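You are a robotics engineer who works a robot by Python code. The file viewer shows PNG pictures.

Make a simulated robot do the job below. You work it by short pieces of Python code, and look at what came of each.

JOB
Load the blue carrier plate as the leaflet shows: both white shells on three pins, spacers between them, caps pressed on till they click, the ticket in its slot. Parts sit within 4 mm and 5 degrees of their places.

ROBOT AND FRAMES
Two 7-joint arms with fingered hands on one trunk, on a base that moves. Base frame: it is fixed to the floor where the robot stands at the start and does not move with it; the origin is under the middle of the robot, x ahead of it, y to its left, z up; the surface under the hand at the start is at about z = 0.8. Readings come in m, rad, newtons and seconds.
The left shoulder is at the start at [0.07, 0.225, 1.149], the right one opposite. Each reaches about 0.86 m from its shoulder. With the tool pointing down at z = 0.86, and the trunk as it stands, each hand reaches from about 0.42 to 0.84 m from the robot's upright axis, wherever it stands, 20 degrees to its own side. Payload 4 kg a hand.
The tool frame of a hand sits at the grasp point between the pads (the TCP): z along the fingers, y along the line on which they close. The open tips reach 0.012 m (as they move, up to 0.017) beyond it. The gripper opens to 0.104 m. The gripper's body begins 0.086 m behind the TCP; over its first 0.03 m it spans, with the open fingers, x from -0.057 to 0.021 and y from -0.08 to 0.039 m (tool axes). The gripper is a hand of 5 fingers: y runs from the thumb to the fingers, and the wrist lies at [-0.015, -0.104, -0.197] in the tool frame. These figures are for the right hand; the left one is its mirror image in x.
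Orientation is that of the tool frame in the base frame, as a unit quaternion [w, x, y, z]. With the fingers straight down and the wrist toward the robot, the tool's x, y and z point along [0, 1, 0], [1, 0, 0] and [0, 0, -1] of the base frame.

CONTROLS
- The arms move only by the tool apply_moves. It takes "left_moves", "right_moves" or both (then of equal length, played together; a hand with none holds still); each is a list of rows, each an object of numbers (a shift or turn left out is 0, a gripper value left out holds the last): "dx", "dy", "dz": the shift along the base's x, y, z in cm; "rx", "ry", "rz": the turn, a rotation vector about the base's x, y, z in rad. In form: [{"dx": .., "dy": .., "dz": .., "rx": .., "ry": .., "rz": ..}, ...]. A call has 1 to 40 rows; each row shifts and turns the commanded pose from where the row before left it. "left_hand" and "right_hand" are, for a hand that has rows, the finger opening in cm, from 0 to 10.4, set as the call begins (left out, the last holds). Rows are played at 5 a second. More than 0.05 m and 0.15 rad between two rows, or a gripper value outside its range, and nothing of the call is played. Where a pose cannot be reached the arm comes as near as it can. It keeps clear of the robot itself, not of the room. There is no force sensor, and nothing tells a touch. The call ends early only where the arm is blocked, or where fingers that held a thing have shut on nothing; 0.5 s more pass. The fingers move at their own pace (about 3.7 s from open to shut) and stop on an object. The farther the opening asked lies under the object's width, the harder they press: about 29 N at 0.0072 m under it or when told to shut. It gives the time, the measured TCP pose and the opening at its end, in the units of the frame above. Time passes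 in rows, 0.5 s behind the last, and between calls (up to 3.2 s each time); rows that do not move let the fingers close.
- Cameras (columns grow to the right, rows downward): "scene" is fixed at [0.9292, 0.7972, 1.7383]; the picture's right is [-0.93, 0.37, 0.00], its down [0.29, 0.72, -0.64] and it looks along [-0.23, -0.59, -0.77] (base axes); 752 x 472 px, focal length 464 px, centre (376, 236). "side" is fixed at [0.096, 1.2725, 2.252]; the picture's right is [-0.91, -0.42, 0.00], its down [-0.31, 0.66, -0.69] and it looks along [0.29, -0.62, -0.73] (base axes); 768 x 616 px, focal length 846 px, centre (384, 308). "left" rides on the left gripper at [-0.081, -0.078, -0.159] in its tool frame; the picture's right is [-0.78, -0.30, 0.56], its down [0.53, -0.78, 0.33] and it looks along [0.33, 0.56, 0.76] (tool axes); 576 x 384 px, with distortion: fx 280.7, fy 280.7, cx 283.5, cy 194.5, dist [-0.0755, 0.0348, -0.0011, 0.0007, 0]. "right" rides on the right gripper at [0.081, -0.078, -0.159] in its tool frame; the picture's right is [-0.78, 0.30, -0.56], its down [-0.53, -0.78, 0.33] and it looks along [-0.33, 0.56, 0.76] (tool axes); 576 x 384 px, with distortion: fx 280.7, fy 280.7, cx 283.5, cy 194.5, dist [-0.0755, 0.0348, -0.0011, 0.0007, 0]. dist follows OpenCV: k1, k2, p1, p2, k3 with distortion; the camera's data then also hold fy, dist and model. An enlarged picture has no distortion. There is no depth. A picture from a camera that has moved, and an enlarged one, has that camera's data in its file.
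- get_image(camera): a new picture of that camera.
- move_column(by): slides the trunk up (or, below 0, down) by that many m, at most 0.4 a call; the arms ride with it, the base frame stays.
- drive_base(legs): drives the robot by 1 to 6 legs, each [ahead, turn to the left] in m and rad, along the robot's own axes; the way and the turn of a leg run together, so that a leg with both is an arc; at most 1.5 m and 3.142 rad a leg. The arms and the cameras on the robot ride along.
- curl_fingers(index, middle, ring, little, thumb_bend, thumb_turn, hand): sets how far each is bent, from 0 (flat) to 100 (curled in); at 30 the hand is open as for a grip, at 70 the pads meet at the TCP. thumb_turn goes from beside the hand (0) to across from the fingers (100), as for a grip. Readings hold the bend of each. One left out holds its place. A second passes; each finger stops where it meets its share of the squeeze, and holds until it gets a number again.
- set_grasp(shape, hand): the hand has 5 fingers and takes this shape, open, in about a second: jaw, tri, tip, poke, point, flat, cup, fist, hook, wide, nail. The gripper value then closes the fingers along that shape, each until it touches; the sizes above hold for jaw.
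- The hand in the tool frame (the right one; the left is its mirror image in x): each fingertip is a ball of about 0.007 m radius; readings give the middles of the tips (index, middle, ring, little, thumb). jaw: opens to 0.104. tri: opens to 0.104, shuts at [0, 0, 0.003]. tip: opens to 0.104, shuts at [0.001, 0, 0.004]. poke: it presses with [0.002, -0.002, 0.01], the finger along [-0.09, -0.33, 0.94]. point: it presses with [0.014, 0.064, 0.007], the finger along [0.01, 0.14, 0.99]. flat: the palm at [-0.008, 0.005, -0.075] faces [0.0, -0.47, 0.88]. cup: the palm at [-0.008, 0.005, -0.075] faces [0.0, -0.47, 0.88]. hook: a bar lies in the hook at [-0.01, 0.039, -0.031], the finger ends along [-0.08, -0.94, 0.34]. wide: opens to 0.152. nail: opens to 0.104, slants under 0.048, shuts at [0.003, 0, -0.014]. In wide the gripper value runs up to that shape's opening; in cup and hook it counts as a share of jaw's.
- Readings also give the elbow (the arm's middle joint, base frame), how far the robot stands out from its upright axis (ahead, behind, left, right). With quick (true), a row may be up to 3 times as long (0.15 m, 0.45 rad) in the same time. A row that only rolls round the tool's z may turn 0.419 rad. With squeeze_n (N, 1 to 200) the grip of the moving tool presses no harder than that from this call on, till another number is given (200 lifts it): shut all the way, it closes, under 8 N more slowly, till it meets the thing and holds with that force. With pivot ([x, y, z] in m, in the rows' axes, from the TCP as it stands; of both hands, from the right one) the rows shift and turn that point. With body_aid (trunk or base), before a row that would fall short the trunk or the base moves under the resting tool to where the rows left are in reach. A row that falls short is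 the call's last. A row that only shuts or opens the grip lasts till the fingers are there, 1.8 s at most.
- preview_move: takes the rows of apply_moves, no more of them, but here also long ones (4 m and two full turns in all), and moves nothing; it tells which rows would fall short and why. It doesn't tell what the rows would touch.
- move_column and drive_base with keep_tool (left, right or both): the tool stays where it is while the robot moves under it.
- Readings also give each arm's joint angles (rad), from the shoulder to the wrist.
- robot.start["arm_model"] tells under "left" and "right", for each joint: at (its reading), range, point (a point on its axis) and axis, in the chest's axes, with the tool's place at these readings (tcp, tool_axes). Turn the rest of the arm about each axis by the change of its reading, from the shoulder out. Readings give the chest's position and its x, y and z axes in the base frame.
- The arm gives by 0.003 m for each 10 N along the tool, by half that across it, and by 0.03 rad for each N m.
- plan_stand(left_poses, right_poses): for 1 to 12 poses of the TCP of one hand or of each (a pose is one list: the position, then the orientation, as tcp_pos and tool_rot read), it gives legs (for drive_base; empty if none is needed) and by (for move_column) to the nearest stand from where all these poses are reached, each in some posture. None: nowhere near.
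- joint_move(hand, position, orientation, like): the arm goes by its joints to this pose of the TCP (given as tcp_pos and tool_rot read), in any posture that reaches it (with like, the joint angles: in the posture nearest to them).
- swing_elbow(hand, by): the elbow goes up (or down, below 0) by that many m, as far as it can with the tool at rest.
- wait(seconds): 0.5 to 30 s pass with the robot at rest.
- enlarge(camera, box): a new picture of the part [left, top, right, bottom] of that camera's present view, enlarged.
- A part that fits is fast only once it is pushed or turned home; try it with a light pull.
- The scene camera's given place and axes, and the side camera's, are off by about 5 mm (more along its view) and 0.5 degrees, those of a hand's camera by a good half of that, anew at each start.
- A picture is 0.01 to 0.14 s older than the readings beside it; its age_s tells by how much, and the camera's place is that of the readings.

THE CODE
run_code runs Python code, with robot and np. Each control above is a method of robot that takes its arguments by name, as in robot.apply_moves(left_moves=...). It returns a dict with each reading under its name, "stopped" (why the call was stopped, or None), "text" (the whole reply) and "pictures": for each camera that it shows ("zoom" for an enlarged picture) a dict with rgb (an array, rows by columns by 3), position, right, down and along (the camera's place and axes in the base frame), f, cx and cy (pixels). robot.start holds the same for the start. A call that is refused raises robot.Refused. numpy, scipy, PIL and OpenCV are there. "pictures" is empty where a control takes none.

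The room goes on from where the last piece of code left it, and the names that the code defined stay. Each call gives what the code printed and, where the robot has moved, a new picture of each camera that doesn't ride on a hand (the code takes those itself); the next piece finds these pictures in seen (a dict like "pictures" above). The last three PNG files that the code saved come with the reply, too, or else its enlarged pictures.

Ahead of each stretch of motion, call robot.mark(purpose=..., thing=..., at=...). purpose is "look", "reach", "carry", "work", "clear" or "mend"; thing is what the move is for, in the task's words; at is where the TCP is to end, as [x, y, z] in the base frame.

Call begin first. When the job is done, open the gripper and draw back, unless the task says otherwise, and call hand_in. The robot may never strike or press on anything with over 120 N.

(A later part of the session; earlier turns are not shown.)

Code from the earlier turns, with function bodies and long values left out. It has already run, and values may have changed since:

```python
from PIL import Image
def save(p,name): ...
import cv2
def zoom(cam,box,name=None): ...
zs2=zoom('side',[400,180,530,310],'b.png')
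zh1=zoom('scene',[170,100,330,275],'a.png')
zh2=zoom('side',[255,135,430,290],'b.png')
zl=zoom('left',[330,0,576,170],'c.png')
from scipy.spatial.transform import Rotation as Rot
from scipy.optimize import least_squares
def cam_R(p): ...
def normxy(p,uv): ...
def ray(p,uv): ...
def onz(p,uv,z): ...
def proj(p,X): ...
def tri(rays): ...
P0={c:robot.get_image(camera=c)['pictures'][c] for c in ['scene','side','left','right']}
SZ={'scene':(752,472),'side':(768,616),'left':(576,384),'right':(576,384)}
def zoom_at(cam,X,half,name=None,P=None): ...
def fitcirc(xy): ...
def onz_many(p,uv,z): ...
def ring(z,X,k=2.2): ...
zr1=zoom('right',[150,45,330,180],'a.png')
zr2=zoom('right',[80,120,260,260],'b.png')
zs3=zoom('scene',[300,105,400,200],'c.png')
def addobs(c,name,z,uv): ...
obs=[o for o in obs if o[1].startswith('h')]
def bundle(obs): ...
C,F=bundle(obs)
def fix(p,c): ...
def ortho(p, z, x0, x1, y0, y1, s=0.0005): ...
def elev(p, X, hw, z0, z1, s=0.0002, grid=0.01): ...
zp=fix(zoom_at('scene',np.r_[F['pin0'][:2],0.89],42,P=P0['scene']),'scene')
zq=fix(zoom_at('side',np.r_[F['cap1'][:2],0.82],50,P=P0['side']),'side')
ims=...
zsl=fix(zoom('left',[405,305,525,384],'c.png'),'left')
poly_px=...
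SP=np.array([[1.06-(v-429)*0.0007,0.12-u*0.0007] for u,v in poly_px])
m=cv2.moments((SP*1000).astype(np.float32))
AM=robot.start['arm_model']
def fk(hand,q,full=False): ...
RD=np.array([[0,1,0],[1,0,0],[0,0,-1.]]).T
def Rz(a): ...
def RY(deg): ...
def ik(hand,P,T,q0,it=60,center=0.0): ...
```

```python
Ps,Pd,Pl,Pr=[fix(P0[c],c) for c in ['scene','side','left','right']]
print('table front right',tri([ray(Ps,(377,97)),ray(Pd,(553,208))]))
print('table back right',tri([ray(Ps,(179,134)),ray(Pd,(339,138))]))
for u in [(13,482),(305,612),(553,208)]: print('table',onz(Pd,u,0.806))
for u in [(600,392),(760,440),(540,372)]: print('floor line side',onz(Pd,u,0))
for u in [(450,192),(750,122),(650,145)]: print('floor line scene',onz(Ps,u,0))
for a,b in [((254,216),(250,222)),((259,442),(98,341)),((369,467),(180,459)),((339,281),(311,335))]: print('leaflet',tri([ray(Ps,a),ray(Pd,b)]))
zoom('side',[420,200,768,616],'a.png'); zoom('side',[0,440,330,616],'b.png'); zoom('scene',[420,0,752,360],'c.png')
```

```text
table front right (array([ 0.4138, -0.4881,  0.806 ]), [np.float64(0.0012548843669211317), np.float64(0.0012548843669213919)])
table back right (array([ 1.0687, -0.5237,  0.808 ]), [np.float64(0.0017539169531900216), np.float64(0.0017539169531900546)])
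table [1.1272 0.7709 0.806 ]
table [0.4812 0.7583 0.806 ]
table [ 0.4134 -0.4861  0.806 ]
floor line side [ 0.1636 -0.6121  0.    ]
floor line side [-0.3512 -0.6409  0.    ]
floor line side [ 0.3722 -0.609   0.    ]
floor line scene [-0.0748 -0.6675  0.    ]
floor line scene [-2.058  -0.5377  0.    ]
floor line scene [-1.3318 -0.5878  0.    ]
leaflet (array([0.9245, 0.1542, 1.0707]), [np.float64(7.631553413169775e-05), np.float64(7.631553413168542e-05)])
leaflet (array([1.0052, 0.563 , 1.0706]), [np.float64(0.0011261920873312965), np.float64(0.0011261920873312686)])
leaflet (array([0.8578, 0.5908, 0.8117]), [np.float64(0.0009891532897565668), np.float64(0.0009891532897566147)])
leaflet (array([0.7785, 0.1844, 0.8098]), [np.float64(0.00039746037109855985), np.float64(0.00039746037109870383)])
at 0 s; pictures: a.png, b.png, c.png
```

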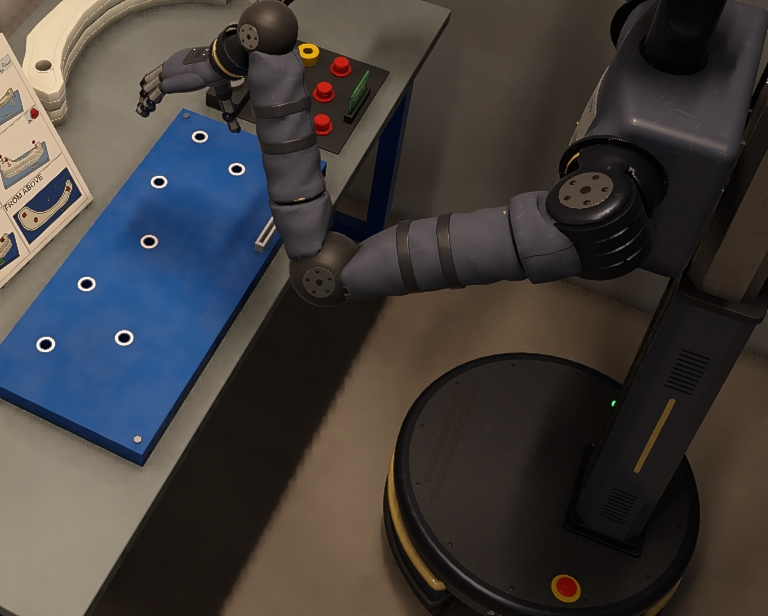

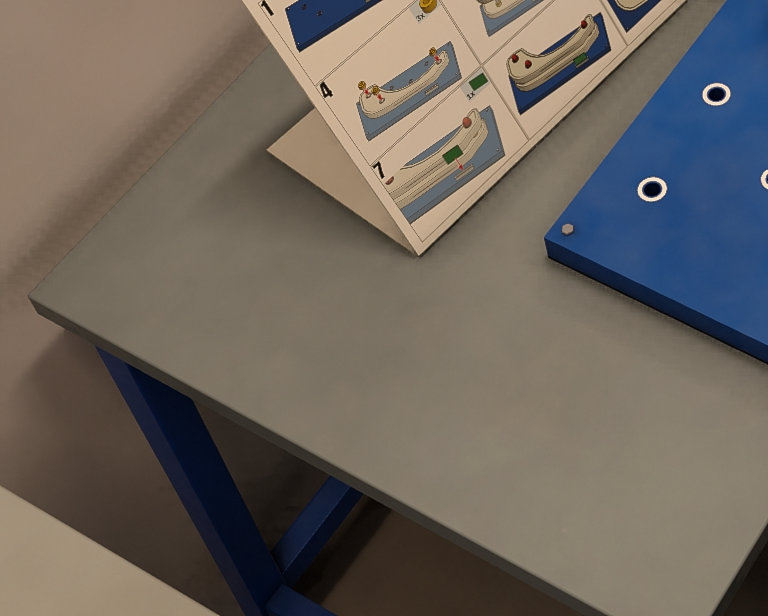

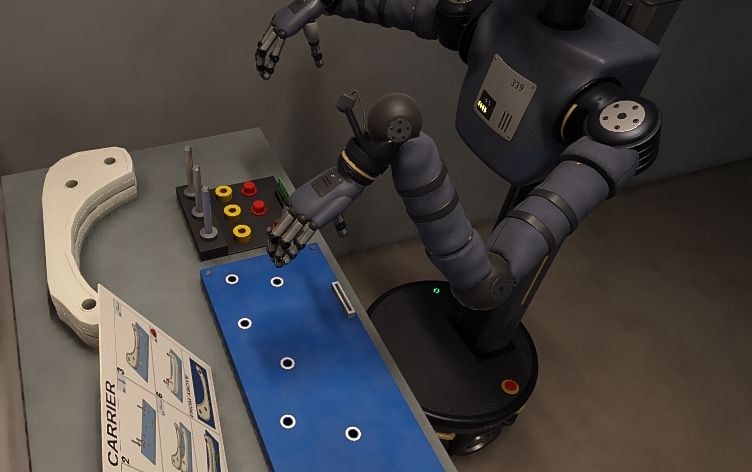

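```python
p0,T0=fk('right',np.zeros(7)); T0=Rot.from_matrix(T0).as_matrix(); SH=np.array([0.0698,-0.225,0]); WT=T0.T@(np.array([0.0699,-0.225,-0.64])-p0); print(WT)
LO,HI=np.array(AM['right']['range']).T
def Ry_(a): c,s=np.cos(a),np.sin(a); return np.array([[c,0,s],[0,1,0],[-s,0,c]])
E0=np.array([0.02,0,-0.33]); F0=np.array([-0.02,0,-0.31])
q4s=np.linspace(0.13,2.7,400); ds=np.array([np.linalg.norm(E0+Ry_(-a)@F0) for a in q4s])
SW=np.radians(np.arange(-60,200,5.))
def aik(P,T,sw=SW):
    # chest frame; swivel 0 = elbow down, 90 = elbow out to the right
    W=P+T@WT-SH; d=np.linalg.norm(W)
    if d>ds[0] or d<ds[-1]: return None
    q4=np.interp(-d,-ds,q4s); w0=E0+Ry_(-q4)@F0; a0=w0/np.linalg.norm(w0); b0=E0-a0*(E0@a0); b0/=np.linalg.norm(b0)
    a=W/d; dn=np.array([-0.5,0,-1.]); dn-=a*(dn@a); dn/=np.linalg.norm(dn); rt=np.cross(dn,a)
    b=np.cos(sw)[:,None]*dn+np.sin(sw)[:,None]*rt
    A=np.stack([np.tile(a,(len(sw),1)),b,np.cross(a,b)],2); R03=A@np.array([a0,b0,np.cross(a0,b0)])
    e=-Rot.from_matrix(R03).as_euler('YXZ'); e2=np.c_[e[:,0]+np.pi,np.pi-e[:,1],e[:,2]+np.pi]; e2=(e2+np.pi)%(2*np.pi)-np.pi
    R47=np.transpose(R03@Ry_(-q4),(0,2,1))@(T@T0.T); w=-Rot.from_matrix(R47).as_euler('ZYZ')
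    w2=np.c_[w[:,0]+np.pi,-w[:,1],w[:,2]+np.pi]; w2=(w2+np.pi)%(2*np.pi)-np.pi
    Q=np.c_[e,np.full(len(sw),q4),w]; Q2=np.c_[e,np.full(len(sw),q4),w2]
    return Q,Q2,SH+R03@E0,W+SH
def tochest(P,T,st):
    R=Rz(st[2]); return R.T@(np.array(P)-[st[0],st[1],1.148+st[3]]),R.T@T
def marg(Q): return np.minimum(Q-LO,HI-Q).min(1)
o=aik(*tochest(robot.start['right_tcp_pos'],RD,(0,0,0,0)))
k=np.argmin(np.abs(o[0]-robot.start['right_joint angles']).sum(1)); print(np.degrees(SW[k]),o[0][k],o[2][k])
path=[((0.965,-0.205,0.825),-8),((0.965,-0.205,1.02),-8),((0.8,-0.15,1.02),20),((0.66,-0.08,1.02),60),((0.6,0.0,1.02),100),((0.57,0.14,1.02),140),((0.57,0.28,1.02),175),((0.57,0.28,0.866),175)]
def show(st,path):
    print('stand',np.round(st,3))
    for P,y in path:
        o=aik(*tochest(P,RY(y),st))
        if o is None: print(P,y,'out'); continue
        s=''
        for Q in o[:2]:
            m=marg(Q); k=np.argmax(m); ok=np.degrees(SW[m>0.03])
            s+=' | %s best %.2f sw %d %s'%((int(ok.min()),int(ok.max())) if len(ok) else None,m[k],np.degrees(SW[k]),np.round(Q[k],2))
        print(P,y,s)
def arc(s,th,dz): return (s*np.sin(th)/th,s*(1-np.cos(th))/th,th,dz)
for st in [arc(0.3,0.7,0.2),arc(0.3,0.7,0.28),arc(0.28,0.55,0.15),arc(0.3,0.8,0.1)]: show(st,path)
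def quat(T): q=Rot.from_matrix(T).as_quat(); return [q[3],q[0],q[1],q[2]]
print(robot.plan_stand(right_poses=[list(P)+quat(RY(y)) for P,y in path])['text'])
```

```text
[-0.0151 -0.1044 -0.1973]
55.0 [ 1.2702  1.0885 -0.6558  2.2855  1.2895 -1.8396  0.968 ] [ 0.231  -0.5117 -0.0334]
stand [0.276 0.101 0.7   0.2  ]
(0.965, -0.205, 0.825) -8  | (-59, 130) best 1.02 sw 110 [ 0.08  1.41 -1.07  1.29  0.21 -0.34  1.98] | (14, 100) best 0.29 sw 59 [-0.47  0.94  0.18  1.29 -2.57  0.58 -2.32]
(0.965, -0.205, 1.02) -8  | (-59, 195) best 0.72 sw 25 [-0.42  0.76  0.85  1.74  0.63 -1.28  0.37] | (10, 195) best 0.44 sw 45 [-0.71  0.93  0.83  1.74 -2.38  1.11 -2.54]
(0.8, -0.15, 1.02) 20  | (-40, 195) best 0.28 sw -10 [-0.23  0.16  1.23  2.23  0.72 -1.71 -0.47] | (-40, 195) best 0.28 sw -10 [-0.23  0.16  1.23  2.23 -2.42  1.71  2.67]
(0.66, -0.08, 1.02) 60  | (-5, 195) best 0.04 sw -5 [-0.4  -0.07  1.28  2.47  1.14 -1.94 -0.96] | (-5, 195) best 0.04 sw -5 [-0.4  -0.07  1.28  2.47 -2.    1.94  2.18]
(0.6, 0.0, 1.02) 100  | None best -0.06 sw 5 [-0.54  0.03  0.87  2.57  1.25 -2.01 -1.16] | None best -0.06 sw 5 [-0.54  0.03  0.87  2.57 -1.9   2.01  1.98]
(0.57, 0.14, 1.02) 140  | (25, 110) best 0.05 sw 25 [-0.15  0.44 -0.04  2.46  1.2  -1.91 -0.97] | (25, 110) best 0.05 sw 25 [-0.15  0.44 -0.04  2.46 -1.94  1.91  2.17]
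(0.57, 0.28, 1.02) 175  | (40, 145) best 0.57 sw 75 [ 0.93  0.61 -1.23  1.95  1.66 -1.43 -1.15] | (40, 145) best 0.57 sw 75 [ 0.93  0.61 -1.23  1.95 -1.48  1.43  2.  ]
(0.57, 0.28, 0.866) 175  | (14, 140) best 0.88 sw 85 [ 0.86  0.55 -1.53  1.63  1.6  -1.13 -1.44] | (14, 140) best 0.88 sw 85 [ 0.86  0.55 -1.53  1.63 -1.54  1.13  1.7 ]
stand [0.276 0.101 0.7   0.28 ]
(0.965, -0.205, 0.825) -8  | (-59, 150) best 0.92 sw 14 [-0.11  0.53  0.55  0.95  0.49 -0.56  0.09] | (-20, 150) best 0.28 sw 45 [-0.21  0.75  0.14  0.95 -2.58  0.43 -2.6 ]
(0.965, -0.205, 1.02) -8  | (-59, 195) best 0.86 sw 14 [-0.28  0.59  0.8   1.6   0.49 -1.15  0.22] | (14, 195) best 0.41 sw 55 [-0.71  0.96  0.6   1.6  -2.45  0.86 -2.42]
(0.8, -0.15, 1.02) 20  | (-59, 195) best 0.43 sw -10 [-0.28  0.04  1.16  2.08  0.68 -1.46 -0.61] | (-50, 195) best 0.41 sw -5 [-0.34  0.07  1.11  2.08 -2.43  1.41  2.6 ]
(0.66, -0.08, 1.02) 60  | (-25, 195) best 0.21 sw 0 [-0.54 -0.16  1.09  2.3   1.04 -1.64 -1.15] | (-25, 195) best 0.21 sw 0 [-0.54 -0.16  1.09  2.3  -2.1   1.64  1.99]
(0.6, 0.0, 1.02) 100  | (-5, 135) best 0.13 sw 0 [-0.58 -0.11  0.77  2.39  1.01 -1.87 -1.46] | (-5, 135) best 0.13 sw 0 [-0.58 -0.11  0.77  2.39 -2.13  1.87  1.68]
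(0.57, 0.14, 1.02) 140  | (10, 115) best 0.22 sw 25 [-0.3   0.41 -0.09  2.29  1.03 -1.74 -1.23] | (10, 115) best 0.22 sw 25 [-0.3   0.41 -0.09  2.29 -2.12  1.74  1.91]
(0.57, 0.28, 1.02) 175  | (29, 140) best 0.70 sw 80 [ 0.89  0.6  -1.39  1.81  1.6  -1.27 -1.29] | (29, 140) best 0.70 sw 80 [ 0.89  0.6  -1.39  1.81 -1.54  1.27  1.85]
(0.57, 0.28, 0.866) 175  | (-20, 140) best 0.85 sw 85 [ 0.76  0.45 -1.56  1.37  1.6  -1.05 -1.62] | (-5, 140) best 0.85 sw 85 [ 0.76  0.45 -1.56  1.37 -1.54  1.05  1.52]
stand [0.266 0.075 0.55  0.15 ]
(0.965, -0.205, 0.825) -8  | (-59, 119) best 1.11 sw 75 [-0.02  1.19 -0.42  1.4   0.58 -0.68  1.1 ] | (14, 119) best 0.31 sw 80 [ 0.05  1.24 -0.55  1.4  -2.56  0.65 -1.96]
(0.965, -0.205, 1.02) -8  | (-59, 195) best 0.77 sw 50 [-0.29  1.17  0.42  1.75  0.78 -1.23  0.73] | (-59, 195) best 0.58 sw 65 [-0.57  1.34  0.51  1.75 -2.26  1.08 -2.26]
(0.8, -0.15, 1.02) 20  | (-20, 195) best 0.22 sw 0 [-0.15  0.38  0.86  2.29  0.7  -1.77 -0.16] | (-20, 195) best 0.22 sw 50 [-0.89  0.9   0.9   2.29 -2.17  1.15 -2.76]
(0.66, -0.08, 1.02) 60  | None best -0.06 sw -5 [-0.25  0.15  0.96  2.57  1.11 -2.03 -0.62] | None best -0.06 sw -5 [-0.25  0.15  0.96  2.57 -2.04  2.03  2.52]
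(0.6, 0.0, 1.02) 100  | None best -0.10 sw 5 [-0.23  0.26  0.55  2.61  1.28 -2.1  -0.76] | None best -0.10 sw 5 [-0.23  0.26  0.55  2.61 -1.86  2.1   2.38]
(0.57, 0.14, 1.02) 140  | (29, 125) best 0.16 sw 40 [ 0.33  0.55 -0.44  2.35  1.38 -1.81 -0.72] | (29, 125) best 0.16 sw 40 [ 0.33  0.55 -0.44  2.35 -1.76  1.81  2.43]
(0.57, 0.28, 1.02) 175  | (50, 145) best 0.76 sw 100 [ 1.41  0.39 -1.63  1.75  2.02 -1.24 -1.27] | (50, 160) best 0.76 sw 100 [ 1.41  0.39 -1.63  1.75 -1.12  1.24  1.87]
(0.57, 0.28, 0.866) 175  | (25, 145) best 0.73 sw 90 [ 1.05  0.33 -1.6   1.51  1.74 -1.21 -1.45] | (25, 150) best 0.73 sw 90 [ 1.05  0.33 -1.6   1.51 -1.4   1.21  1.69]
stand [0.269 0.114 0.8   0.1  ]
(0.965, -0.205, 0.825) -8  | (-59, 195) best 0.87 sw 5 [-0.28  0.5   1.03  1.52  0.49 -1.14  0.03] | (-14, 195) best 0.37 sw 45 [-0.73  0.79  0.78  1.52 -2.42  0.85 -2.63]
(0.965, -0.205, 1.02) -8  | (-59, 195) best 0.70 sw 195 [ 2.24  0.58  1.86  1.77 -1.24 -0.77 -1.74] | (10, 195) best 0.70 sw 195 [2.24 0.58 1.86 1.77 1.9  0.77 1.4 ]
(0.8, -0.15, 1.02) 20  | (-5, 195) best 0.25 sw 10 [-0.6   0.44  1.48  2.26  1.11 -1.71 -0.14] | (-5, 195) best 0.25 sw 180 [2.63 0.57 1.66 2.26 1.77 0.99 0.57]
(0.66, -0.08, 1.02) 60  | None best -0.00 sw 5 [-0.56  0.2   1.63  2.52  1.6  -2.01 -0.59] | None best -0.00 sw 5 [-0.56  0.2   1.63  2.52 -1.54  2.01  2.55]
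(0.6, 0.0, 1.02) 100  | None best -0.15 sw 5 [-0.49  0.28  1.34  2.67  1.84 -2.15 -0.72] | None best -0.15 sw 5 [-0.49  0.28  1.34  2.67 -1.31  2.15  2.42]
(0.57, 0.14, 1.02) 140  | None best -0.13 sw 20 [ 0.02  0.55  0.26  2.64  1.66 -2.05 -0.57] | None best -0.13 sw 20 [ 0.02  0.55  0.26  2.64 -1.49  2.05  2.57]
(0.57, 0.28, 1.02) 175  | (45, 135) best 0.37 sw 65 [ 0.91  0.72 -0.89  2.14  1.8  -1.62 -0.93] | (45, 135) best 0.37 sw 65 [ 0.91  0.72 -0.89  2.14 -1.34  1.62  2.21]
(0.57, 0.28, 0.866) 175  | (35, 135) best 0.54 sw 70 [ 0.69  0.74 -1.1   1.97  1.54 -1.4  -1.23] | (35, 135) best 0.54 sw 70 [ 0.69  0.74 -1.1   1.97 -1.6   1.4   1.91]
legs: [[0.0, 0.464], [0.3354, 0.0], [0.0, -0.464]]
by: 0.0
at 0 s; pictures: scene, side
```

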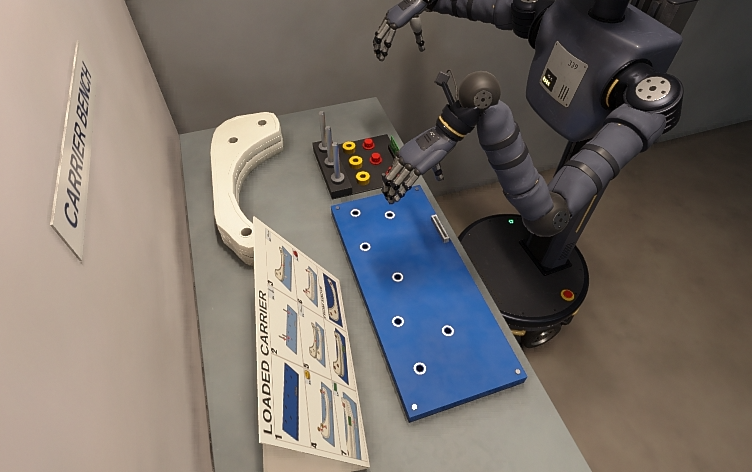

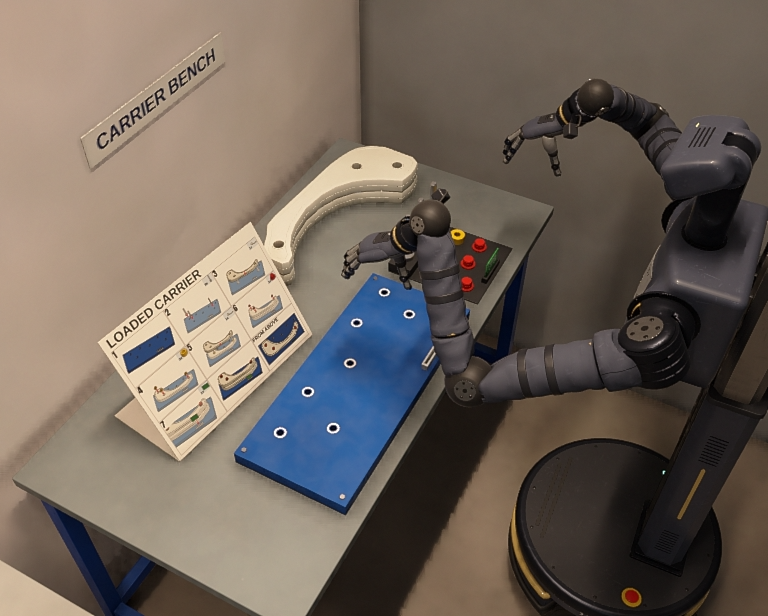

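```python
SW2=np.radians(np.arange(10,115,10.))
def pm(P,y,st):
    o=aik(*tochest(P,RY(y),st),sw=SW2)
    if o is None: return -1
    m=marg(o[0]); m=np.minimum(m,o[0][:,3]-0.35); return m.max()
path=[((0.965,-0.205,0.822),-8),((0.965,-0.205,1.02),-8),((0.8,-0.15,1.02),25),((0.69,-0.10,1.02),65),((0.64,-0.02,1.02),105),((0.6,0.12,1.02),145),((0.57,0.28,1.02),175),((0.57,0.28,0.862),175)]
small=[(0.676,-0.12,1.0),(0.515,-0.11,0.82),(0.515,-0.11,0.88),(0.535,-0.254,0.82),(0.597,-0.257,0.82),(0.593,0.053,1.01),(0.698,0.463,0.89),(0.698,0.463,1.01),(0.606,0.41,1.0)]
res=[]
for s in [0.2,0.23,0.26,0.29,0.32]:
  for th in [0.3,0.4,0.5,0.6,0.7,0.85]:
    for dz in [0.17,0.21,0.25,0.28]:
        st=arc(s,th,dz); a=min(pm(P,y,st) for P,y in path)
        if a<0: continue
        b=[min(pm(P,y,st) for P in small) for y in [0,30,60,90,120]]
        res.append((min(a,max(b)),s,th,dz,a,*b,pm((0.49,0.17,0.92),-3,st),pm((0.47,-0.18,0.9),-3,st)))
res.sort(reverse=True); print(np.array(res[:20]).round(2))
```

```text
[[ 0.25  0.26  0.85  0.28  0.29 -0.03 -0.02  0.05  0.15  0.25  0.4  -0.08]
 [ 0.25  0.23  0.85  0.25  0.35 -0.1  -0.08  0.    0.12  0.25  0.32 -0.1 ]
 [ 0.24  0.2   0.85  0.21  0.35 -0.16 -0.15 -0.05  0.1   0.24  0.21 -0.12]
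 [ 0.21  0.2   0.7   0.17  0.29 -0.18 -1.   -0.11  0.05  0.21  0.17 -0.12]
 [ 0.2   0.2   0.7   0.25  0.21  0.01 -0.01  0.07  0.2  -1.    0.4  -0.01]
 [ 0.2   0.23  0.7   0.28  0.2   0.05  0.03  0.09  0.21 -1.    0.45 -0.03]
 [ 0.2   0.29  0.85  0.28  0.26 -0.06 -0.03  0.03  0.11  0.2   0.36 -0.14]
 [ 0.19  0.29  0.7   0.28  0.27 -0.02 -0.04  0.01  0.09  0.19  0.37 -0.09]
 [ 0.19  0.26  0.7   0.25  0.27 -0.08 -0.1  -0.04  0.07  0.19  0.33 -0.11]
 [ 0.19  0.23  0.7   0.21  0.27 -0.15 -0.17 -0.09  0.04  0.19  0.26 -0.12]
 [ 0.18  0.2   0.85  0.17  0.3  -1.   -1.   -0.13  0.03  0.18  0.1  -0.16]
 [ 0.18  0.26  0.85  0.25  0.27 -0.13 -0.11 -0.04  0.07  0.18  0.31 -0.18]
 [ 0.16  0.26  0.6   0.28  0.33 -1.    0.02  0.06  0.16 -1.    0.43 -0.02]
 [ 0.16  0.23  0.85  0.21  0.29 -1.   -1.   -0.1   0.03  0.16  0.2  -0.19]
 [ 0.16  0.23  0.6   0.17  0.22 -0.18 -1.   -0.15 -0.    0.16  0.16 -0.15]
 [ 0.16  0.23  0.6   0.25  0.35 -1.   -0.02  0.03  0.16 -1.    0.38 -0.04]
 [ 0.15  0.2   0.6   0.21  0.36 -0.09 -0.06  0.01  0.15 -1.    0.3  -0.03]
 [ 0.15  0.32  0.6   0.28  0.2   0.01 -0.04 -0.02  0.05  0.15  0.34 -0.11]
 [ 0.15  0.32  0.85  0.28  0.19 -0.08 -0.04  0.01  0.08  0.15  0.3  -0.03]
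 [ 0.15  0.26  0.7   0.28  0.33  0.01 -0.01  0.04  0.15  0.13  0.41 -0.05]]
at 0 s; pictures: none, as the robot has not moved
```

```python
zt1=fix(zoom('side',[465,240,520,290],'a.png'),'side')
zt2=fix(zoom('right',[100,195,190,258],'b.png'),'right')
zt3=fix(zoom('scene',[410,205,475,250],'c.png'),'scene')
```

```text
at 0 s; pictures: a.png, b.png, c.png
```

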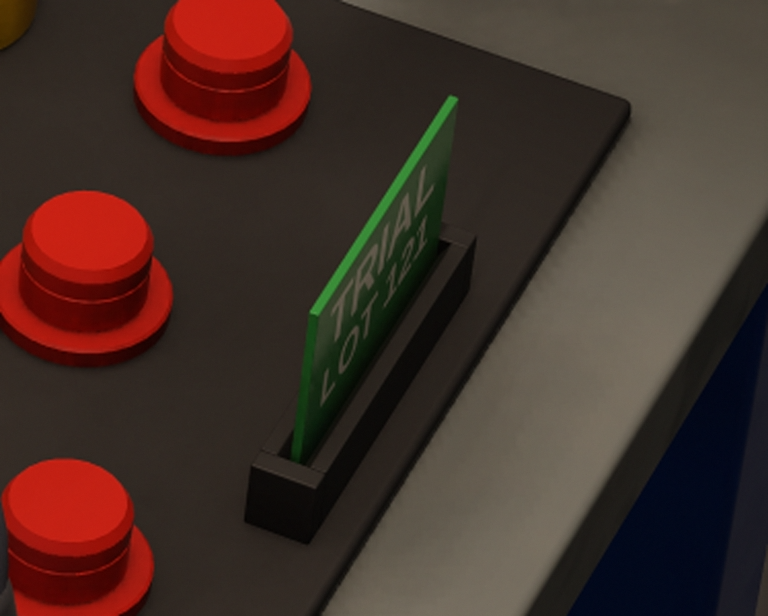

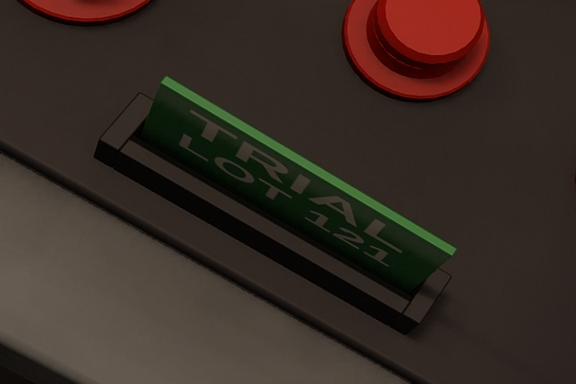

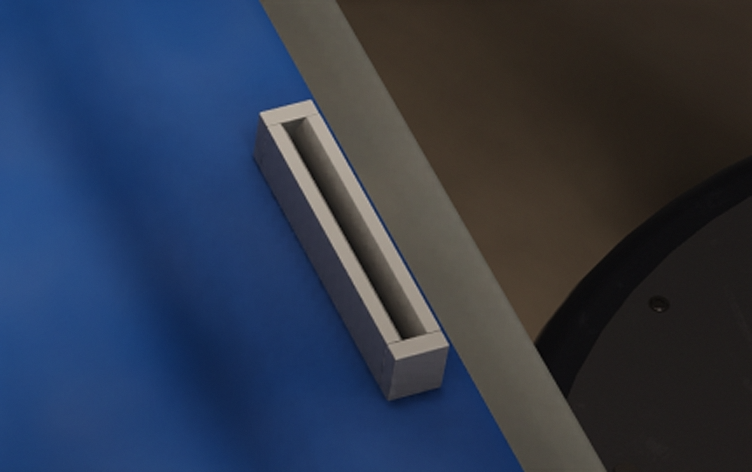

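```python
zoom('side',[198,268,222,288],'a.png')
ze=fix(zoom('right',[265,120,345,180],'b.png'),'right')
zf=fix(zoom('side',[300,150,420,240],'c.png'),'side')
```

```text
at 0 s; pictures: a.png, b.png, c.png
```

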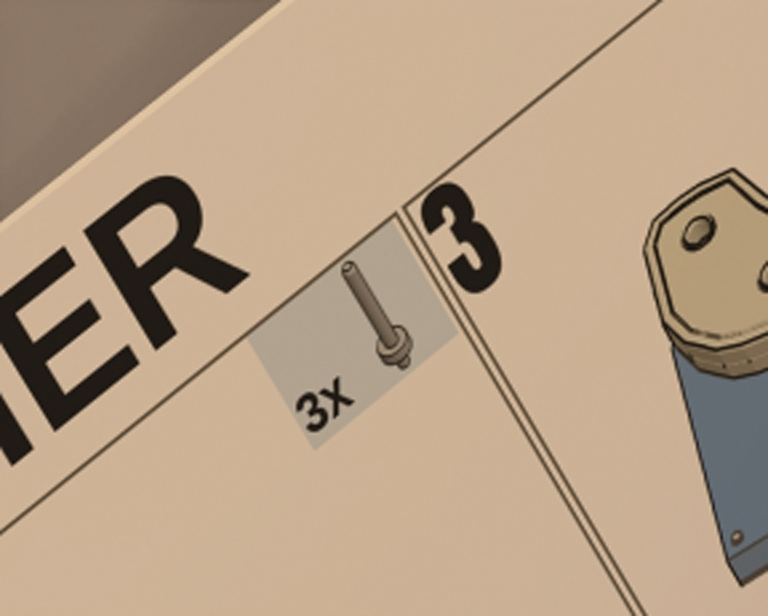

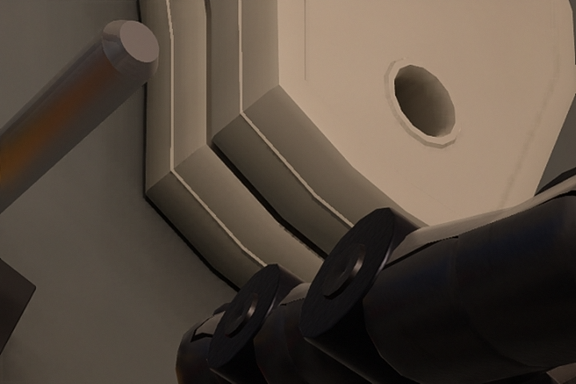

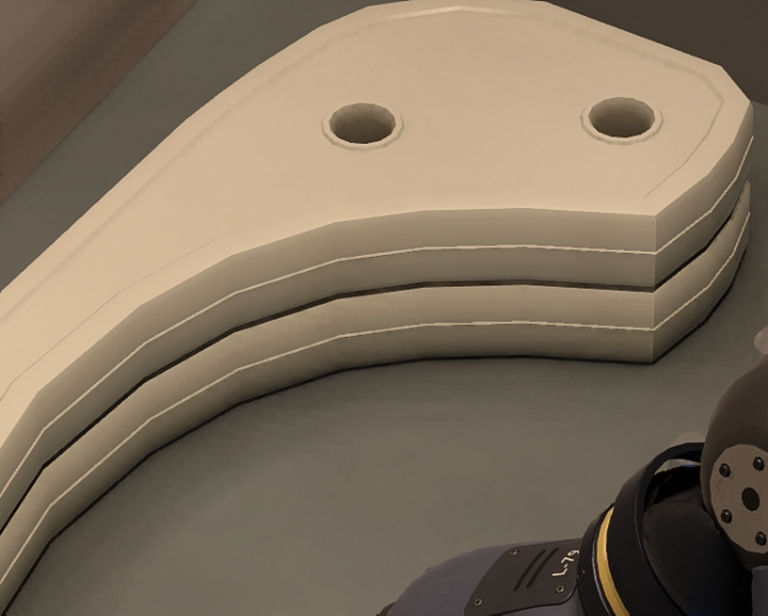

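```python
TK=[tri([ray(zt1,a),ray(zt2,b)]) for a,b in [((315,314),(165,79)),((453,98),(454,252))]]; print('ticket top',TK)
print('holder',tri([ray(zt1,(319,485)),ray(zt2,(100,140))]),tri([ray(zt1,(308,543)),ray(zt2,(94,157))]),tri([ray(zt1,(476,236)),ray(zt2,(418,323))]))
SL=[tri([ray(zt3,a),ray(zsl,b)]) for a,b in [((260,112),(446,175)),((311,99),(490,247)),((449,345),(108,345)),((396,360),(77,277))]]
for s in SL: print('slot',s)
zsl_=np.mean([s[0][2] for s in SL])
for u in [(280,123),(306,117),(428,334),(402,340)]: print('inner',onz(zt3,u,zsl_))
for a,b in [((279,85),(655,216)),((243,112),(655,254)),((212,137),(655,288)),((207,145),(654,293)),((146,194),(653,361))]: print('shell edge',tri([ray(ze,a),ray(zf,b)]))
from scipy.ndimage import map_coordinates, gaussian_filter
def edgecirc(p,c,r,ang=None,w=0.003,ch=None,sign=0,n=72,its=2,fixr=False):
    # fit a horizontal circle to the strongest radial colour edge
    im=gaussian_filter(p['rgb'].astype(float),(1,1,0)); c=np.array(c,float)
    a=np.linspace(0,2*np.pi,n,endpoint=False) if ang is None else np.radians(np.linspace(*ang,n))
    for it in range(its):
        rs=np.linspace(r-w,r+w,61); pts=[]
        for t in a:
            W=c+rs[:,None]*np.array([np.cos(t),np.sin(t),0]); uv=proj(p,W)
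            v=np.stack([map_coordinates(im[...,k],[uv[:,1],uv[:,0]],order=1,mode='nearest') for k in range(3)],1)
            g=np.gradient(v,axis=0); g=np.linalg.norm(g,axis=1) if sign==0 else sign*(g.sum(1) if ch is None else g@np.array(ch))
            pts.append(W[np.argmax(g),:2])
        pts=np.array(pts)
        s=least_squares(lambda v:(np.linalg.norm(pts-v[:2],axis=1)-(r if fixr else v[2]))*1000,[c[0],c[1],r],loss='cauchy',f_scale=0.15,x_scale=0.001)
        c[:2]=s.x[:2]; r=r if fixr else s.x[2]; w*=0.5
    return c,round(r,5),round(float(np.median(np.abs(s.fun))),3)
for n,r in [('pin',0.0055),('sp',0.0085),('cap',0.011)]:
    for i in range(3):
        X=F[n+str(i)]
        for cam,pp in [('right',Pr),('scene',Ps)]:
            z=fix(zoom_at(cam,X,32 if cam=='right' else 36,P=pp),cam)
            print(n,i,cam,edgecirc(z,X,r,w=0.002,sign=1 if n=='sp' else 0),X)
for i in [1,3]:
    z=fix(zoom_at('left',F['h%d'%i],30,P=Pl,name='h%d.png'%i),'left'); print('bore',edgecirc(z,F['h%d'%i],0.007,w=0.001,sign=1,ch=[-1,0,1]))
```

```text
ticket top [(array([ 0.4808, -0.1471,  0.8626]), [np.float64(0.00047482332342491964), np.float64(0.00047482332342492473)]), (array([ 0.4774, -0.2168,  0.8622]), [np.float64(0.0003313359674915083), np.float64(0.00033133596749151413)])]
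holder (array([ 0.4738, -0.141 ,  0.8245]), [np.float64(0.0002894895729293738), np.float64(0.00028948957292931573)]) (array([ 0.4742, -0.1408,  0.8083]), [np.float64(0.00010410024935586008), np.float64(0.00010410024935605392)]) (array([ 0.4701, -0.222 ,  0.8232]), [np.float64(0.00026060886619794953), np.float64(0.00026060886619791007)])
slot (array([0.5005, 0.1065, 0.8505]), [np.float64(0.00024557551140120593), np.float64(0.0002455755114010373)])
slot (array([0.487 , 0.1073, 0.8506]), [np.float64(0.00013111194305313577), np.float64(0.00013111194305304955)])
slot (array([0.491 , 0.1887, 0.85  ]), [np.float64(9.846037581651478e-05), np.float64(9.8460375816415e-05)])
slot (array([0.5047, 0.188 , 0.8498]), [np.float64(0.00024687190563676763), np.float64(0.0002468719056365148)])
inner [0.4972 0.1114 0.8502]
inner [0.4904 0.112  0.8502]
inner [0.494  0.1841 0.8502]
inner [0.5006 0.1835 0.8502]
shell edge (array([ 0.7841, -0.3332,  0.8817]), [np.float64(0.00019164321887962715), np.float64(0.0001916432188798393)])
shell edge (array([ 0.7834, -0.3322,  0.8635]), [np.float64(0.0005228443167375019), np.float64(0.0005228443167373135)])
shell edge (array([ 0.783 , -0.3319,  0.8465]), [np.float64(0.0007297422375654297), np.float64(0.0007297422375653447)])
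shell edge (array([ 0.7838, -0.3334,  0.8419]), [np.float64(0.00028130885869360594), np.float64(0.0002813088586939424)])
shell edge (array([ 0.7833, -0.333 ,  0.8061]), [np.float64(0.00010565651759067746), np.float64(0.00010565651759067307)])
pin 0 right (array([ 0.6778, -0.1216,  0.9641]), np.float64(0.00547), 0.068) [ 0.6762 -0.1209  0.9641]
pin 0 scene (array([ 0.6773, -0.1215,  0.9641]), np.float64(0.00552), 0.135) [ 0.6762 -0.1209  0.9641]
pin 1 right (array([ 0.6742, -0.1916,  0.9642]), np.float64(0.00548), 0.044) [ 0.6731 -0.191   0.9642]
pin 1 scene (array([ 0.6736, -0.1914,  0.9642]), np.float64(0.00543), 0.113) [ 0.6731 -0.191   0.9642]
pin 2 right (array([ 0.6707, -0.2615,  0.9641]), np.float64(0.00546), 0.072) [ 0.6696 -0.2606  0.9641]
pin 2 scene (array([ 0.67  , -0.2612,  0.9641]), np.float64(0.00552), 0.156) [ 0.6696 -0.2606  0.9641]
sp 0 right (array([ 0.604 , -0.1181,  0.8279]), np.float64(0.00845), 0.096) [ 0.6044 -0.1173  0.8279]
sp 0 scene (array([ 0.6047, -0.1171,  0.8279]), np.float64(0.00834), 0.087) [ 0.6044 -0.1173  0.8279]
sp 1 right (array([ 0.6004, -0.1879,  0.8279]), np.float64(0.00844), 0.076) [ 0.6004 -0.1876  0.8279]
sp 1 scene (array([ 0.601 , -0.1869,  0.8279]), np.float64(0.00834), 0.109) [ 0.6004 -0.1876  0.8279]
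sp 2 right (array([ 0.5969, -0.2577,  0.8279]), np.float64(0.00847), 0.098) [ 0.5971 -0.2572  0.8279]
sp 2 scene (array([ 0.5973, -0.2568,  0.8279]), np.float64(0.00837), 0.116) [ 0.5971 -0.2572  0.8279]
cap 0 right (array([ 0.5154, -0.1118,  0.8294]), np.float64(0.01151), 0.059) [ 0.5151 -0.1113  0.8294]
cap 0 scene (array([ 0.5153, -0.1121,  0.8294]), np.float64(0.01073), 0.438) [ 0.5151 -0.1113  0.8294]
cap 1 right (array([ 0.5391, -0.1847,  0.8294]), np.float64(0.0115), 0.046) [ 0.5386 -0.1841  0.8294]
cap 1 scene (array([ 0.5389, -0.1844,  0.8294]), np.float64(0.01151), 0.137) [ 0.5386 -0.1841  0.8294]
cap 2 right (array([ 0.5354, -0.2547,  0.8294]), np.float64(0.01151), 0.039) [ 0.5351 -0.2536  0.8294]
cap 2 scene (array([ 0.5352, -0.2541,  0.8294]), np.float64(0.01161), 0.133) [ 0.5351 -0.2536  0.8294]
bore (array([0.5932, 0.0529, 0.8356]), np.float64(0.00714), 0.026)
bore (array([0.6509, 0.24  , 0.8356]), np.float64(0.00713), 0.043)
at 0 s; pictures: h1.png, h3.png
```

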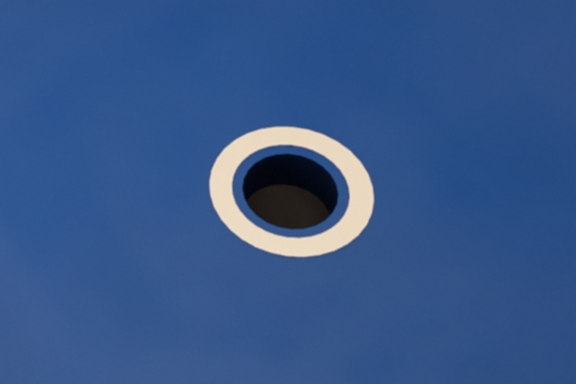

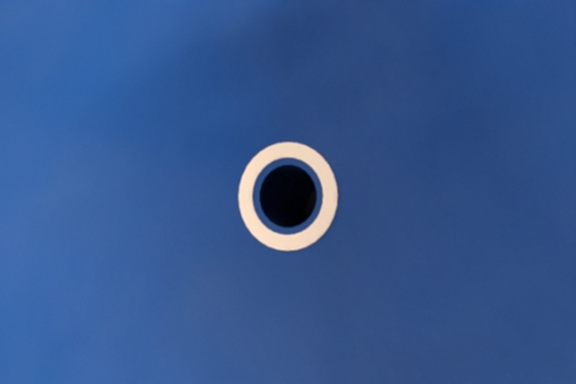

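```python
VIEWS={c:(c,np.array(P0[c]['position']),cam_R(P0[c])) for c in P0}
OBS=[(c,n,d,0.0001) for c,n,d in obs if n[0]=='h']
def dirof(p,X): d=(X-p['position'])@cam_R(p); return d/np.linalg.norm(d)
PP={'scene':Ps,'side':Pd,'left':Pl,'right':Pr}
RAD={'pin':0.0055,'sp':0.0084,'cap':0.0115,'s':0.0133}
todo=[(c,n+str(i)) for n in ['pin','sp','cap'] for i in range(3) for c in ['right','scene'] if (c,n,i)!=('scene','cap',0)]
todo+=[('side',n) for n in ['cap0','cap1','cap2','sp2','pin2','sA','sB','sC']]+[('scene',n) for n in ['sA','sB','sC']]+[('right','sA'),('right','sB'),('left','sC')]
for cam,n in todo:
    z=fix(zoom_at(cam,F[n],{'side':50,'scene':38}.get(cam,32),P=PP[cam]),cam)
    c,r,e=edgecirc(z,F[n],RAD[n[:-1]],w=0.002,sign=1 if n[0]=='s' else 0)
    if cam=='side' or n[:-1]=='s': print(cam,n,c,r,e)
    OBS.append((cam,n,dirof(z,c),0.00015 if e<0.2 else 0.0004))
CAMS=['scene','side','left','right']
def bundle2(verbose=True):
    # camera errors are held in each camera's own axes
    global C,F
    names=sorted({o[1] for o in OBS}); hv=[v for v in VIEWS if VIEWS[v][0] in('left','right')]; n0=24+6*len(hv)
    def res(v):
        Cc=v[:24].reshape(4,6); N=v[24:n0].reshape(-1,6); X=v[n0:].reshape(-1,3); r=[]; PV={}
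        for k,(c,o,R) in VIEWS.items():
            e=Cc[CAMS.index(c)]+(N[hv.index(k)] if k in hv else 0); PV[k]=(o+R@e[:3],R@Rot.from_rotvec(e[3:]).as_matrix())
        for k,n,d,s in OBS: r+=list(np.cross(X[names.index(n)]-PV[k][0],PV[k][1]@d)/s)
        for k in range(4):
            s=1 if k<2 else .55; r+=list(Cc[k,:3]/(np.array([0.003,0.003,0.006])*s))+list(Cc[k,3:]/(0.006*s))
        r+=list((N/[0.0004,0.0004,0.0004,0.0012,0.0012,0.0012]).ravel())
        for pre in ['h','pin','sp','cap']:
            zz=np.array([X[i,2] for i,n in enumerate(names) if n[:-1]==pre]); r+=list((zz-zz.mean())/0.00005)
        return np.array(r)
    s=least_squares(res,np.r_[np.zeros(n0),np.array([F[n] for n in names]).ravel()],x_scale=0.001)
    C=dict(zip(CAMS,s.x[:24].reshape(4,6))); F.update(zip(names,s.x[n0:].reshape(-1,3)))
    e=np.linalg.norm(s.fun[:3*len(OBS)].reshape(-1,3),axis=1)
    if verbose:
        print('worst',[(OBS[i][0],OBS[i][1],round(e[i],1)) for i in np.argsort(-e)[:5]])
        for k,v in {**C,**F}.items(): print(k,v)
        print(dict(zip(hv,(s.x[24:n0].reshape(-1,6)*1000).round(1))))
def fix(p,c):
    q=dict(p); R0=cam_R(p); R=R0@Rot.from_rotvec(C[c][3:]).as_matrix()
    q['position']=np.array(p['position'])+R0@C[c][:3]; q['right'],q['down'],q['along']=R.T; q['raw']=p; return q
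bundle2()
```

```text
side cap0 [ 0.5151 -0.1117  0.8294] 0.01151 0.113
side cap1 [ 0.5387 -0.1847  0.8294] 0.01152 0.07
side cap2 [ 0.5351 -0.2545  0.8294] 0.01154 0.106
side sp2 [ 0.5968 -0.2571  0.8279] 0.00835 0.095
side pin2 [ 0.67   -0.2617  0.9641] 0.00561 0.13
side sA [ 0.8224 -0.3849  0.8836] 0.01365 0.129
side sB [ 0.9175 -0.3353  0.8837] 0.01362 0.119
side sC [0.9514 0.018  0.8839] 0.01364 0.099
scene sA [ 0.8226 -0.3845  0.8836] 0.01361 0.112
scene sB [ 0.9177 -0.3348  0.8837] 0.01363 0.117
scene sC [0.9516 0.0185 0.8839] 0.01362 0.116
right sA [ 0.8225 -0.3847  0.8836] 0.01362 0.127
right sB [ 0.9169 -0.3348  0.8837] 0.01358 0.173
left sC [0.951  0.0182 0.8839] 0.01362 0.079
worst [('left', 'h0', np.float64(0.8)), ('side', 'h0', np.float64(0.7)), ('side', 'h1', np.float64(0.7)), ('left', 'h1', np.float64(0.6)), ('right', 'h0', np.float64(0.6))]
scene [-0.0009 -0.0016  0.0043 -0.0006  0.0019 -0.0053]
side [ 0.0002 -0.0024 -0.0052 -0.0007  0.0017 -0.0055]
left [-0.0003 -0.0007  0.0015  0.0026  0.002  -0.0034]
right [-0.0015  0.0006 -0.0004  0.0022  0.0016  0.0004]
cap0 [ 0.5158 -0.1118  0.8288]
cap1 [ 0.5395 -0.1848  0.8288]
cap2 [ 0.5359 -0.2547  0.8288]
h0 [0.6748 0.0138 0.8351]
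h1 [0.5936 0.053  0.8351]
h2 [0.6907 0.1282 0.8351]
h3 [0.6513 0.2404 0.8351]
h4 [0.6969 0.3483 0.8351]
h5 [0.6058 0.408  0.8351]
h6 [0.6978 0.4634 0.8351]
pin0 [ 0.678  -0.1217  0.9638]
pin1 [ 0.6745 -0.1916  0.9638]
pin2 [ 0.6708 -0.2615  0.9638]
sA [ 0.8236 -0.3849  0.8829]
sB [ 0.9187 -0.3352  0.8829]
sC [0.9525 0.0183 0.8829]
sp0 [ 0.6049 -0.118   0.8267]
sp1 [ 0.6014 -0.1879  0.8267]
sp2 [ 0.5978 -0.2579  0.8267]
{'left': array([-0. , -0. ,  0. ,  0.3,  0.3, -0.4]), 'right': array([-0.1,  0. , -0. ,  0.3,  0.2,  0. ])}
at 0 s; pictures: 107_zoom.png, 108_zoom.png, 109_zoom.png
```

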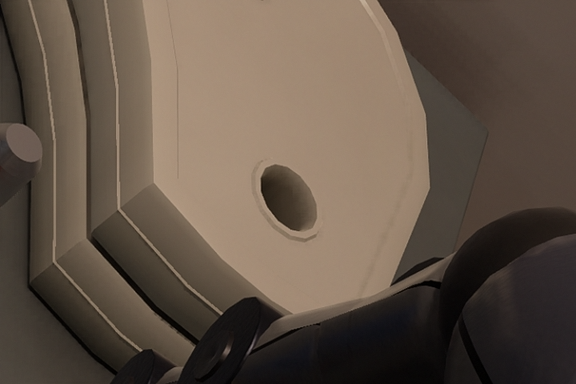

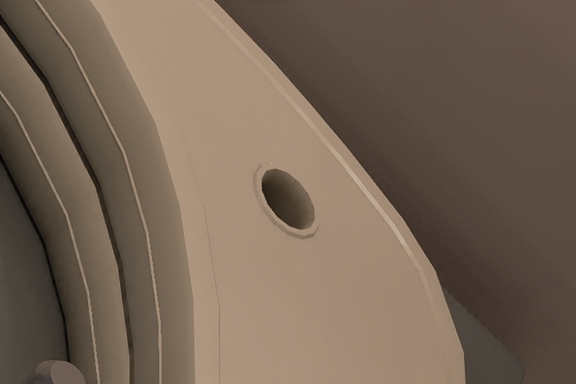

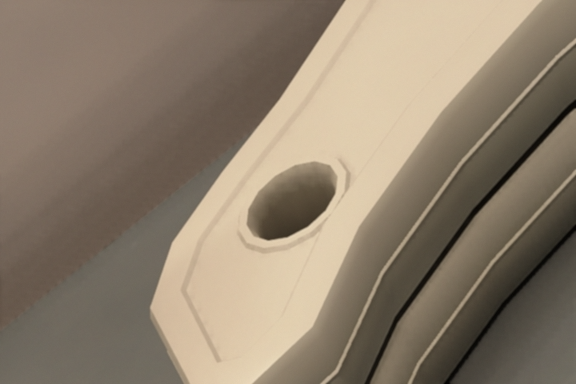

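```python
robot.mark(purpose='reach',thing='first pin',at=[0.678,-0.122,0.935])
S=robot.move_column(by=0.255); print(S['stopped'])
S=robot.drive_base(legs=[[0.23,0.75]]); print(S['text'])
```

```text
None
time: 6.2
left_tcp_pos: [0.5277, 0.6219, 1.3251]
left_tool_rot: [0.001, 0.404, 0.915, 0.001]
left_gripper_width: 0.1034
left_shape: jaw
left_bend: [30.0, 30.0, 30.0, 30.0, 30.0, 97.0]
left_fingertips: [[-0.0058, 0.0588, 0.0023], [0.0107, 0.059, 0.0039], [0.0278, 0.06, 0.0], [0.0423, 0.0571, -0.019], [0.0, -0.0592, 0.0022]]
left_joint angles: [1.08, 0.307, -0.374, 1.73, 0.469, -2.011, 0.447]
left_elbow: [0.2597, 0.5573, 1.2717]
right_tcp_pos: [0.7051, 0.1798, 1.347]
right_tool_rot: [0.0, 0.405, 0.914, 0.001]
right_gripper_width: 0.1037
right_shape: jaw
right_bend: [30.0, 30.0, 30.0, 30.0, 30.0, 97.0]
right_fingertips: [[0.006, 0.0582, 0.0033], [-0.0114, 0.0592, 0.0041], [-0.0276, 0.059, -0.0003], [-0.0433, 0.057, -0.0191], [0.0004, -0.0595, 0.0013]]
right_joint angles: [1.239, 1.065, -0.614, 2.286, 1.276, -1.869, 0.963]
right_elbow: [0.7266, -0.1367, 1.3625]
trunk travel left (down, up): [-0.898, 0.042]
robot x, y, heading: [0.2058, 0.0784, 0.739]
stands out: [0.678, 0.27, 0.387, 0.588]
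chest position: [0.2059, 0.0763, 1.4029]
chest axes: [[0.7398, 0.6728, 0.0017], [-0.6728, 0.7398, 0.001], [-0.0005, -0.0019, 1.0]]
at 6 s; pictures: scene, side
```

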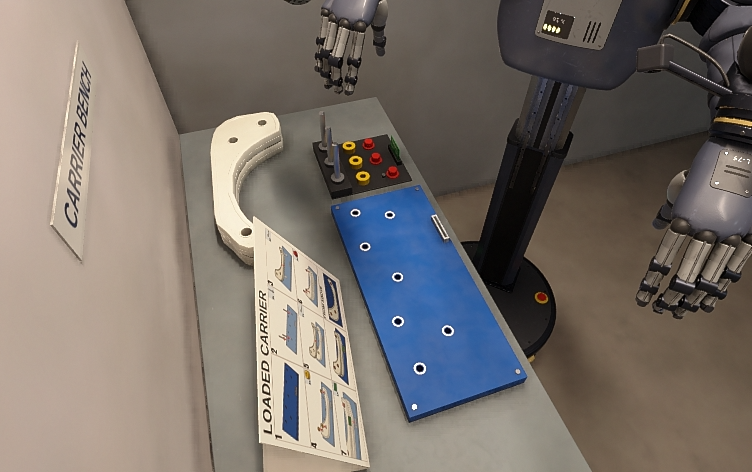

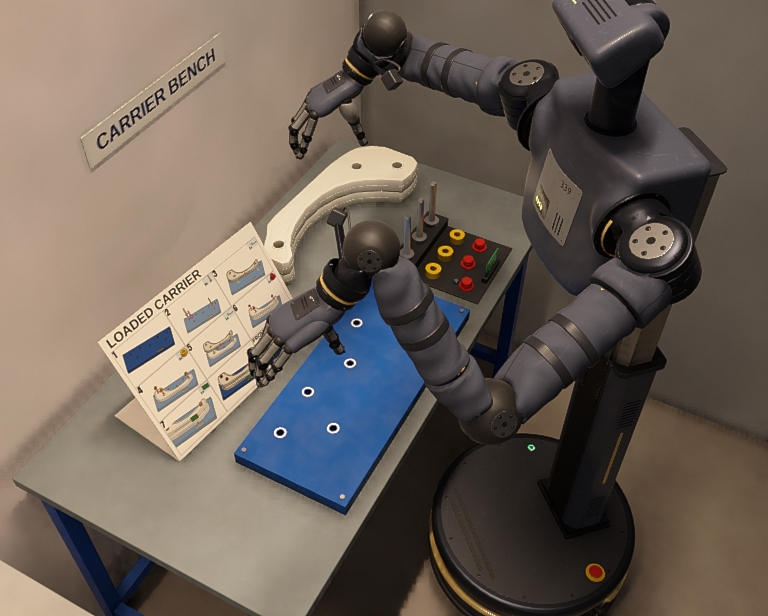

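```python
def pic(cam,name=None):
    p=robot.get_image(camera=cam)['pictures'][cam]
    if name: save(p,name)
    return fix(p,cam)
def addview(cam,key,names,show=True):
    p=pic(cam); raw=p['raw']; VIEWS[key]=(cam,np.array(raw['position']),cam_R(raw)); OBS[:]=[o for o in OBS if o[0]!=key]
    W,H=SZ[cam]
    for n in names:
        X=F[n]; c=(X-p['position'])@cam_R(p)
        if c[2]<0.05 or abs(c[0]/c[2])>1.2 or abs(c[1]/c[2])>0.9: continue
        u=proj(p,X); half=max(32,int(0.028*p['f']/c[2])); mg=0.016*p['f']/c[2]
        if not(mg<u[0]<W-mg and mg<u[1]<H-mg): continue
        z=fix(zoom_at(cam,X,half,P=p),cam)
        try:
            if n[0]=='h':
                c,r,e=ring(z,X); ok=abs(r-0.0124)<0.0004 and e<0.00018
            else:
                c,r,e=edgecirc(z,X,RAD[n[:-1]],w=0.003,sign=1 if n[0]=='s' else 0,its=3); ok=abs(r-RAD[n[:-1]])<0.0004 and e<0.15
        except Exception as ex: continue
        if show: print(key,n,((c-X)*1000).round(1),round(r,4),round(e,5),ok)
        if ok: OBS.append((key,n,dirof(z,c),0.0001 if n[0]=='h' else 0.00015))
RAD['s']=0.0136
addview('right','r1',list(F)); addview('left','l1',list(F))
pic('right','a.png');pic('left','b.png')
from scipy.spatial.transform import Slerp
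def pose(S,h):
    q=S[h+'_tool_rot']; return np.array(S[h+'_tcp_pos'],float),Rot.from_quat([q[1],q[2],q[3],q[0]]).as_matrix()
def seg(A,B,step=0.04,rstep=0.12,n=None):
    d=np.linalg.norm(B[0]-A[0]); rv=Rot.from_matrix(B[1]@A[1].T).as_rotvec()
    n=n or max(1,int(np.ceil(max(d/step,np.linalg.norm(rv)/rstep)-1e-6)))
    return [(A[0]+(B[0]-A[0])*k/n,Rot.from_rotvec(rv*k/n).as_matrix()@A[1]) for k in range(1,n+1)]
def route(A,wps,smooth=1):
    L=[A]
    for w in wps: L+=seg(L[-1],(np.array(w[0],float),w[1]),*w[2:])
    for _ in range(smooth):
        P=np.array([l[0] for l in L]); Q=P.copy(); Q[1:-1]=0.25*P[:-2]+0.5*P[1:-1]+0.25*P[2:]; L=[(q,l[1]) for q,l in zip(Q,L)]
    return L
def rows(L):
    out=[]
    for a,b in zip(L[:-1],L[1:]):
        d=(b[0]-a[0])*100; r=Rot.from_matrix(b[1]@a[1].T).as_rotvec()
        out.append(dict(zip(['dx','dy','dz','rx','ry','rz'],[float(x) for x in np.r_[d,r]])))
    return out
CMD={h:pose(S,h) for h in['left','right']}
L=route(CMD['right'],[((0.678,-0.122,1.0),RY(105)),((0.678,-0.122,0.935),RY(105)),((0.678,-0.122,0.98),RY(105)),((0.698,0.463,0.98),RY(90)),((0.698,0.463,0.935),RY(90))])
print(len(L),robot.preview_move(right_moves=rows(L))['text'])
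L=[CMD['right'],(np.array([0.7,0,1.02]),RY(90)),(np.array([0.965,-0.205,1.0]),RY(-8))]+[(np.array(P),RY(y)) for P,y in path]
print(robot.preview_move(right_moves=rows(L))['text'])
```

```text
r1 h2 [ 0.2 -0.4  0. ] 0.0124 0.0001 True
r1 h3 [ 0.1 -0.2  0. ] 0.0124 9e-05 True
r1 h4 [0.1 0.1 0. ] 0.0124 0.0001 True
r1 h5 [-0.1  0.1  0. ] 0.0124 9e-05 True
r1 h6 [0.  0.3 0. ] 0.0124 0.0001 True
r1 sC [-0.6  2.2  0. ] 0.0134 0.495 False
l1 h5 [-1.7  2.   0. ] 0.0124 7e-05 True
l1 h6 [-2.   2.1  0. ] 0.0124 9e-05 True
34 every row is in reach
right fingertips at the last pose, as now bent (base frame): [[0.691, 0.523, 0.931], [0.708, 0.524, 0.93], [0.725, 0.524, 0.934], [0.74, 0.522, 0.953], [0.697, 0.406, 0.932]]
right hand would fall short: row 9, 10 (row 9: joint 1, 2 at its end (1 is at the shoulder); short by 0.113 m and 0.367 rad; another posture of the arm reaches the last pose; with body_aid the robot looks for a place from which the rows are in reach)
right fingertips at the last pose, as now bent (base frame): [[0.512, 0.281, 0.858], [0.513, 0.298, 0.857], [0.514, 0.315, 0.861], [0.517, 0.33, 0.88], [0.629, 0.277, 0.859]]
at 6 s; pictures: scene, side, a.png, b.png
```

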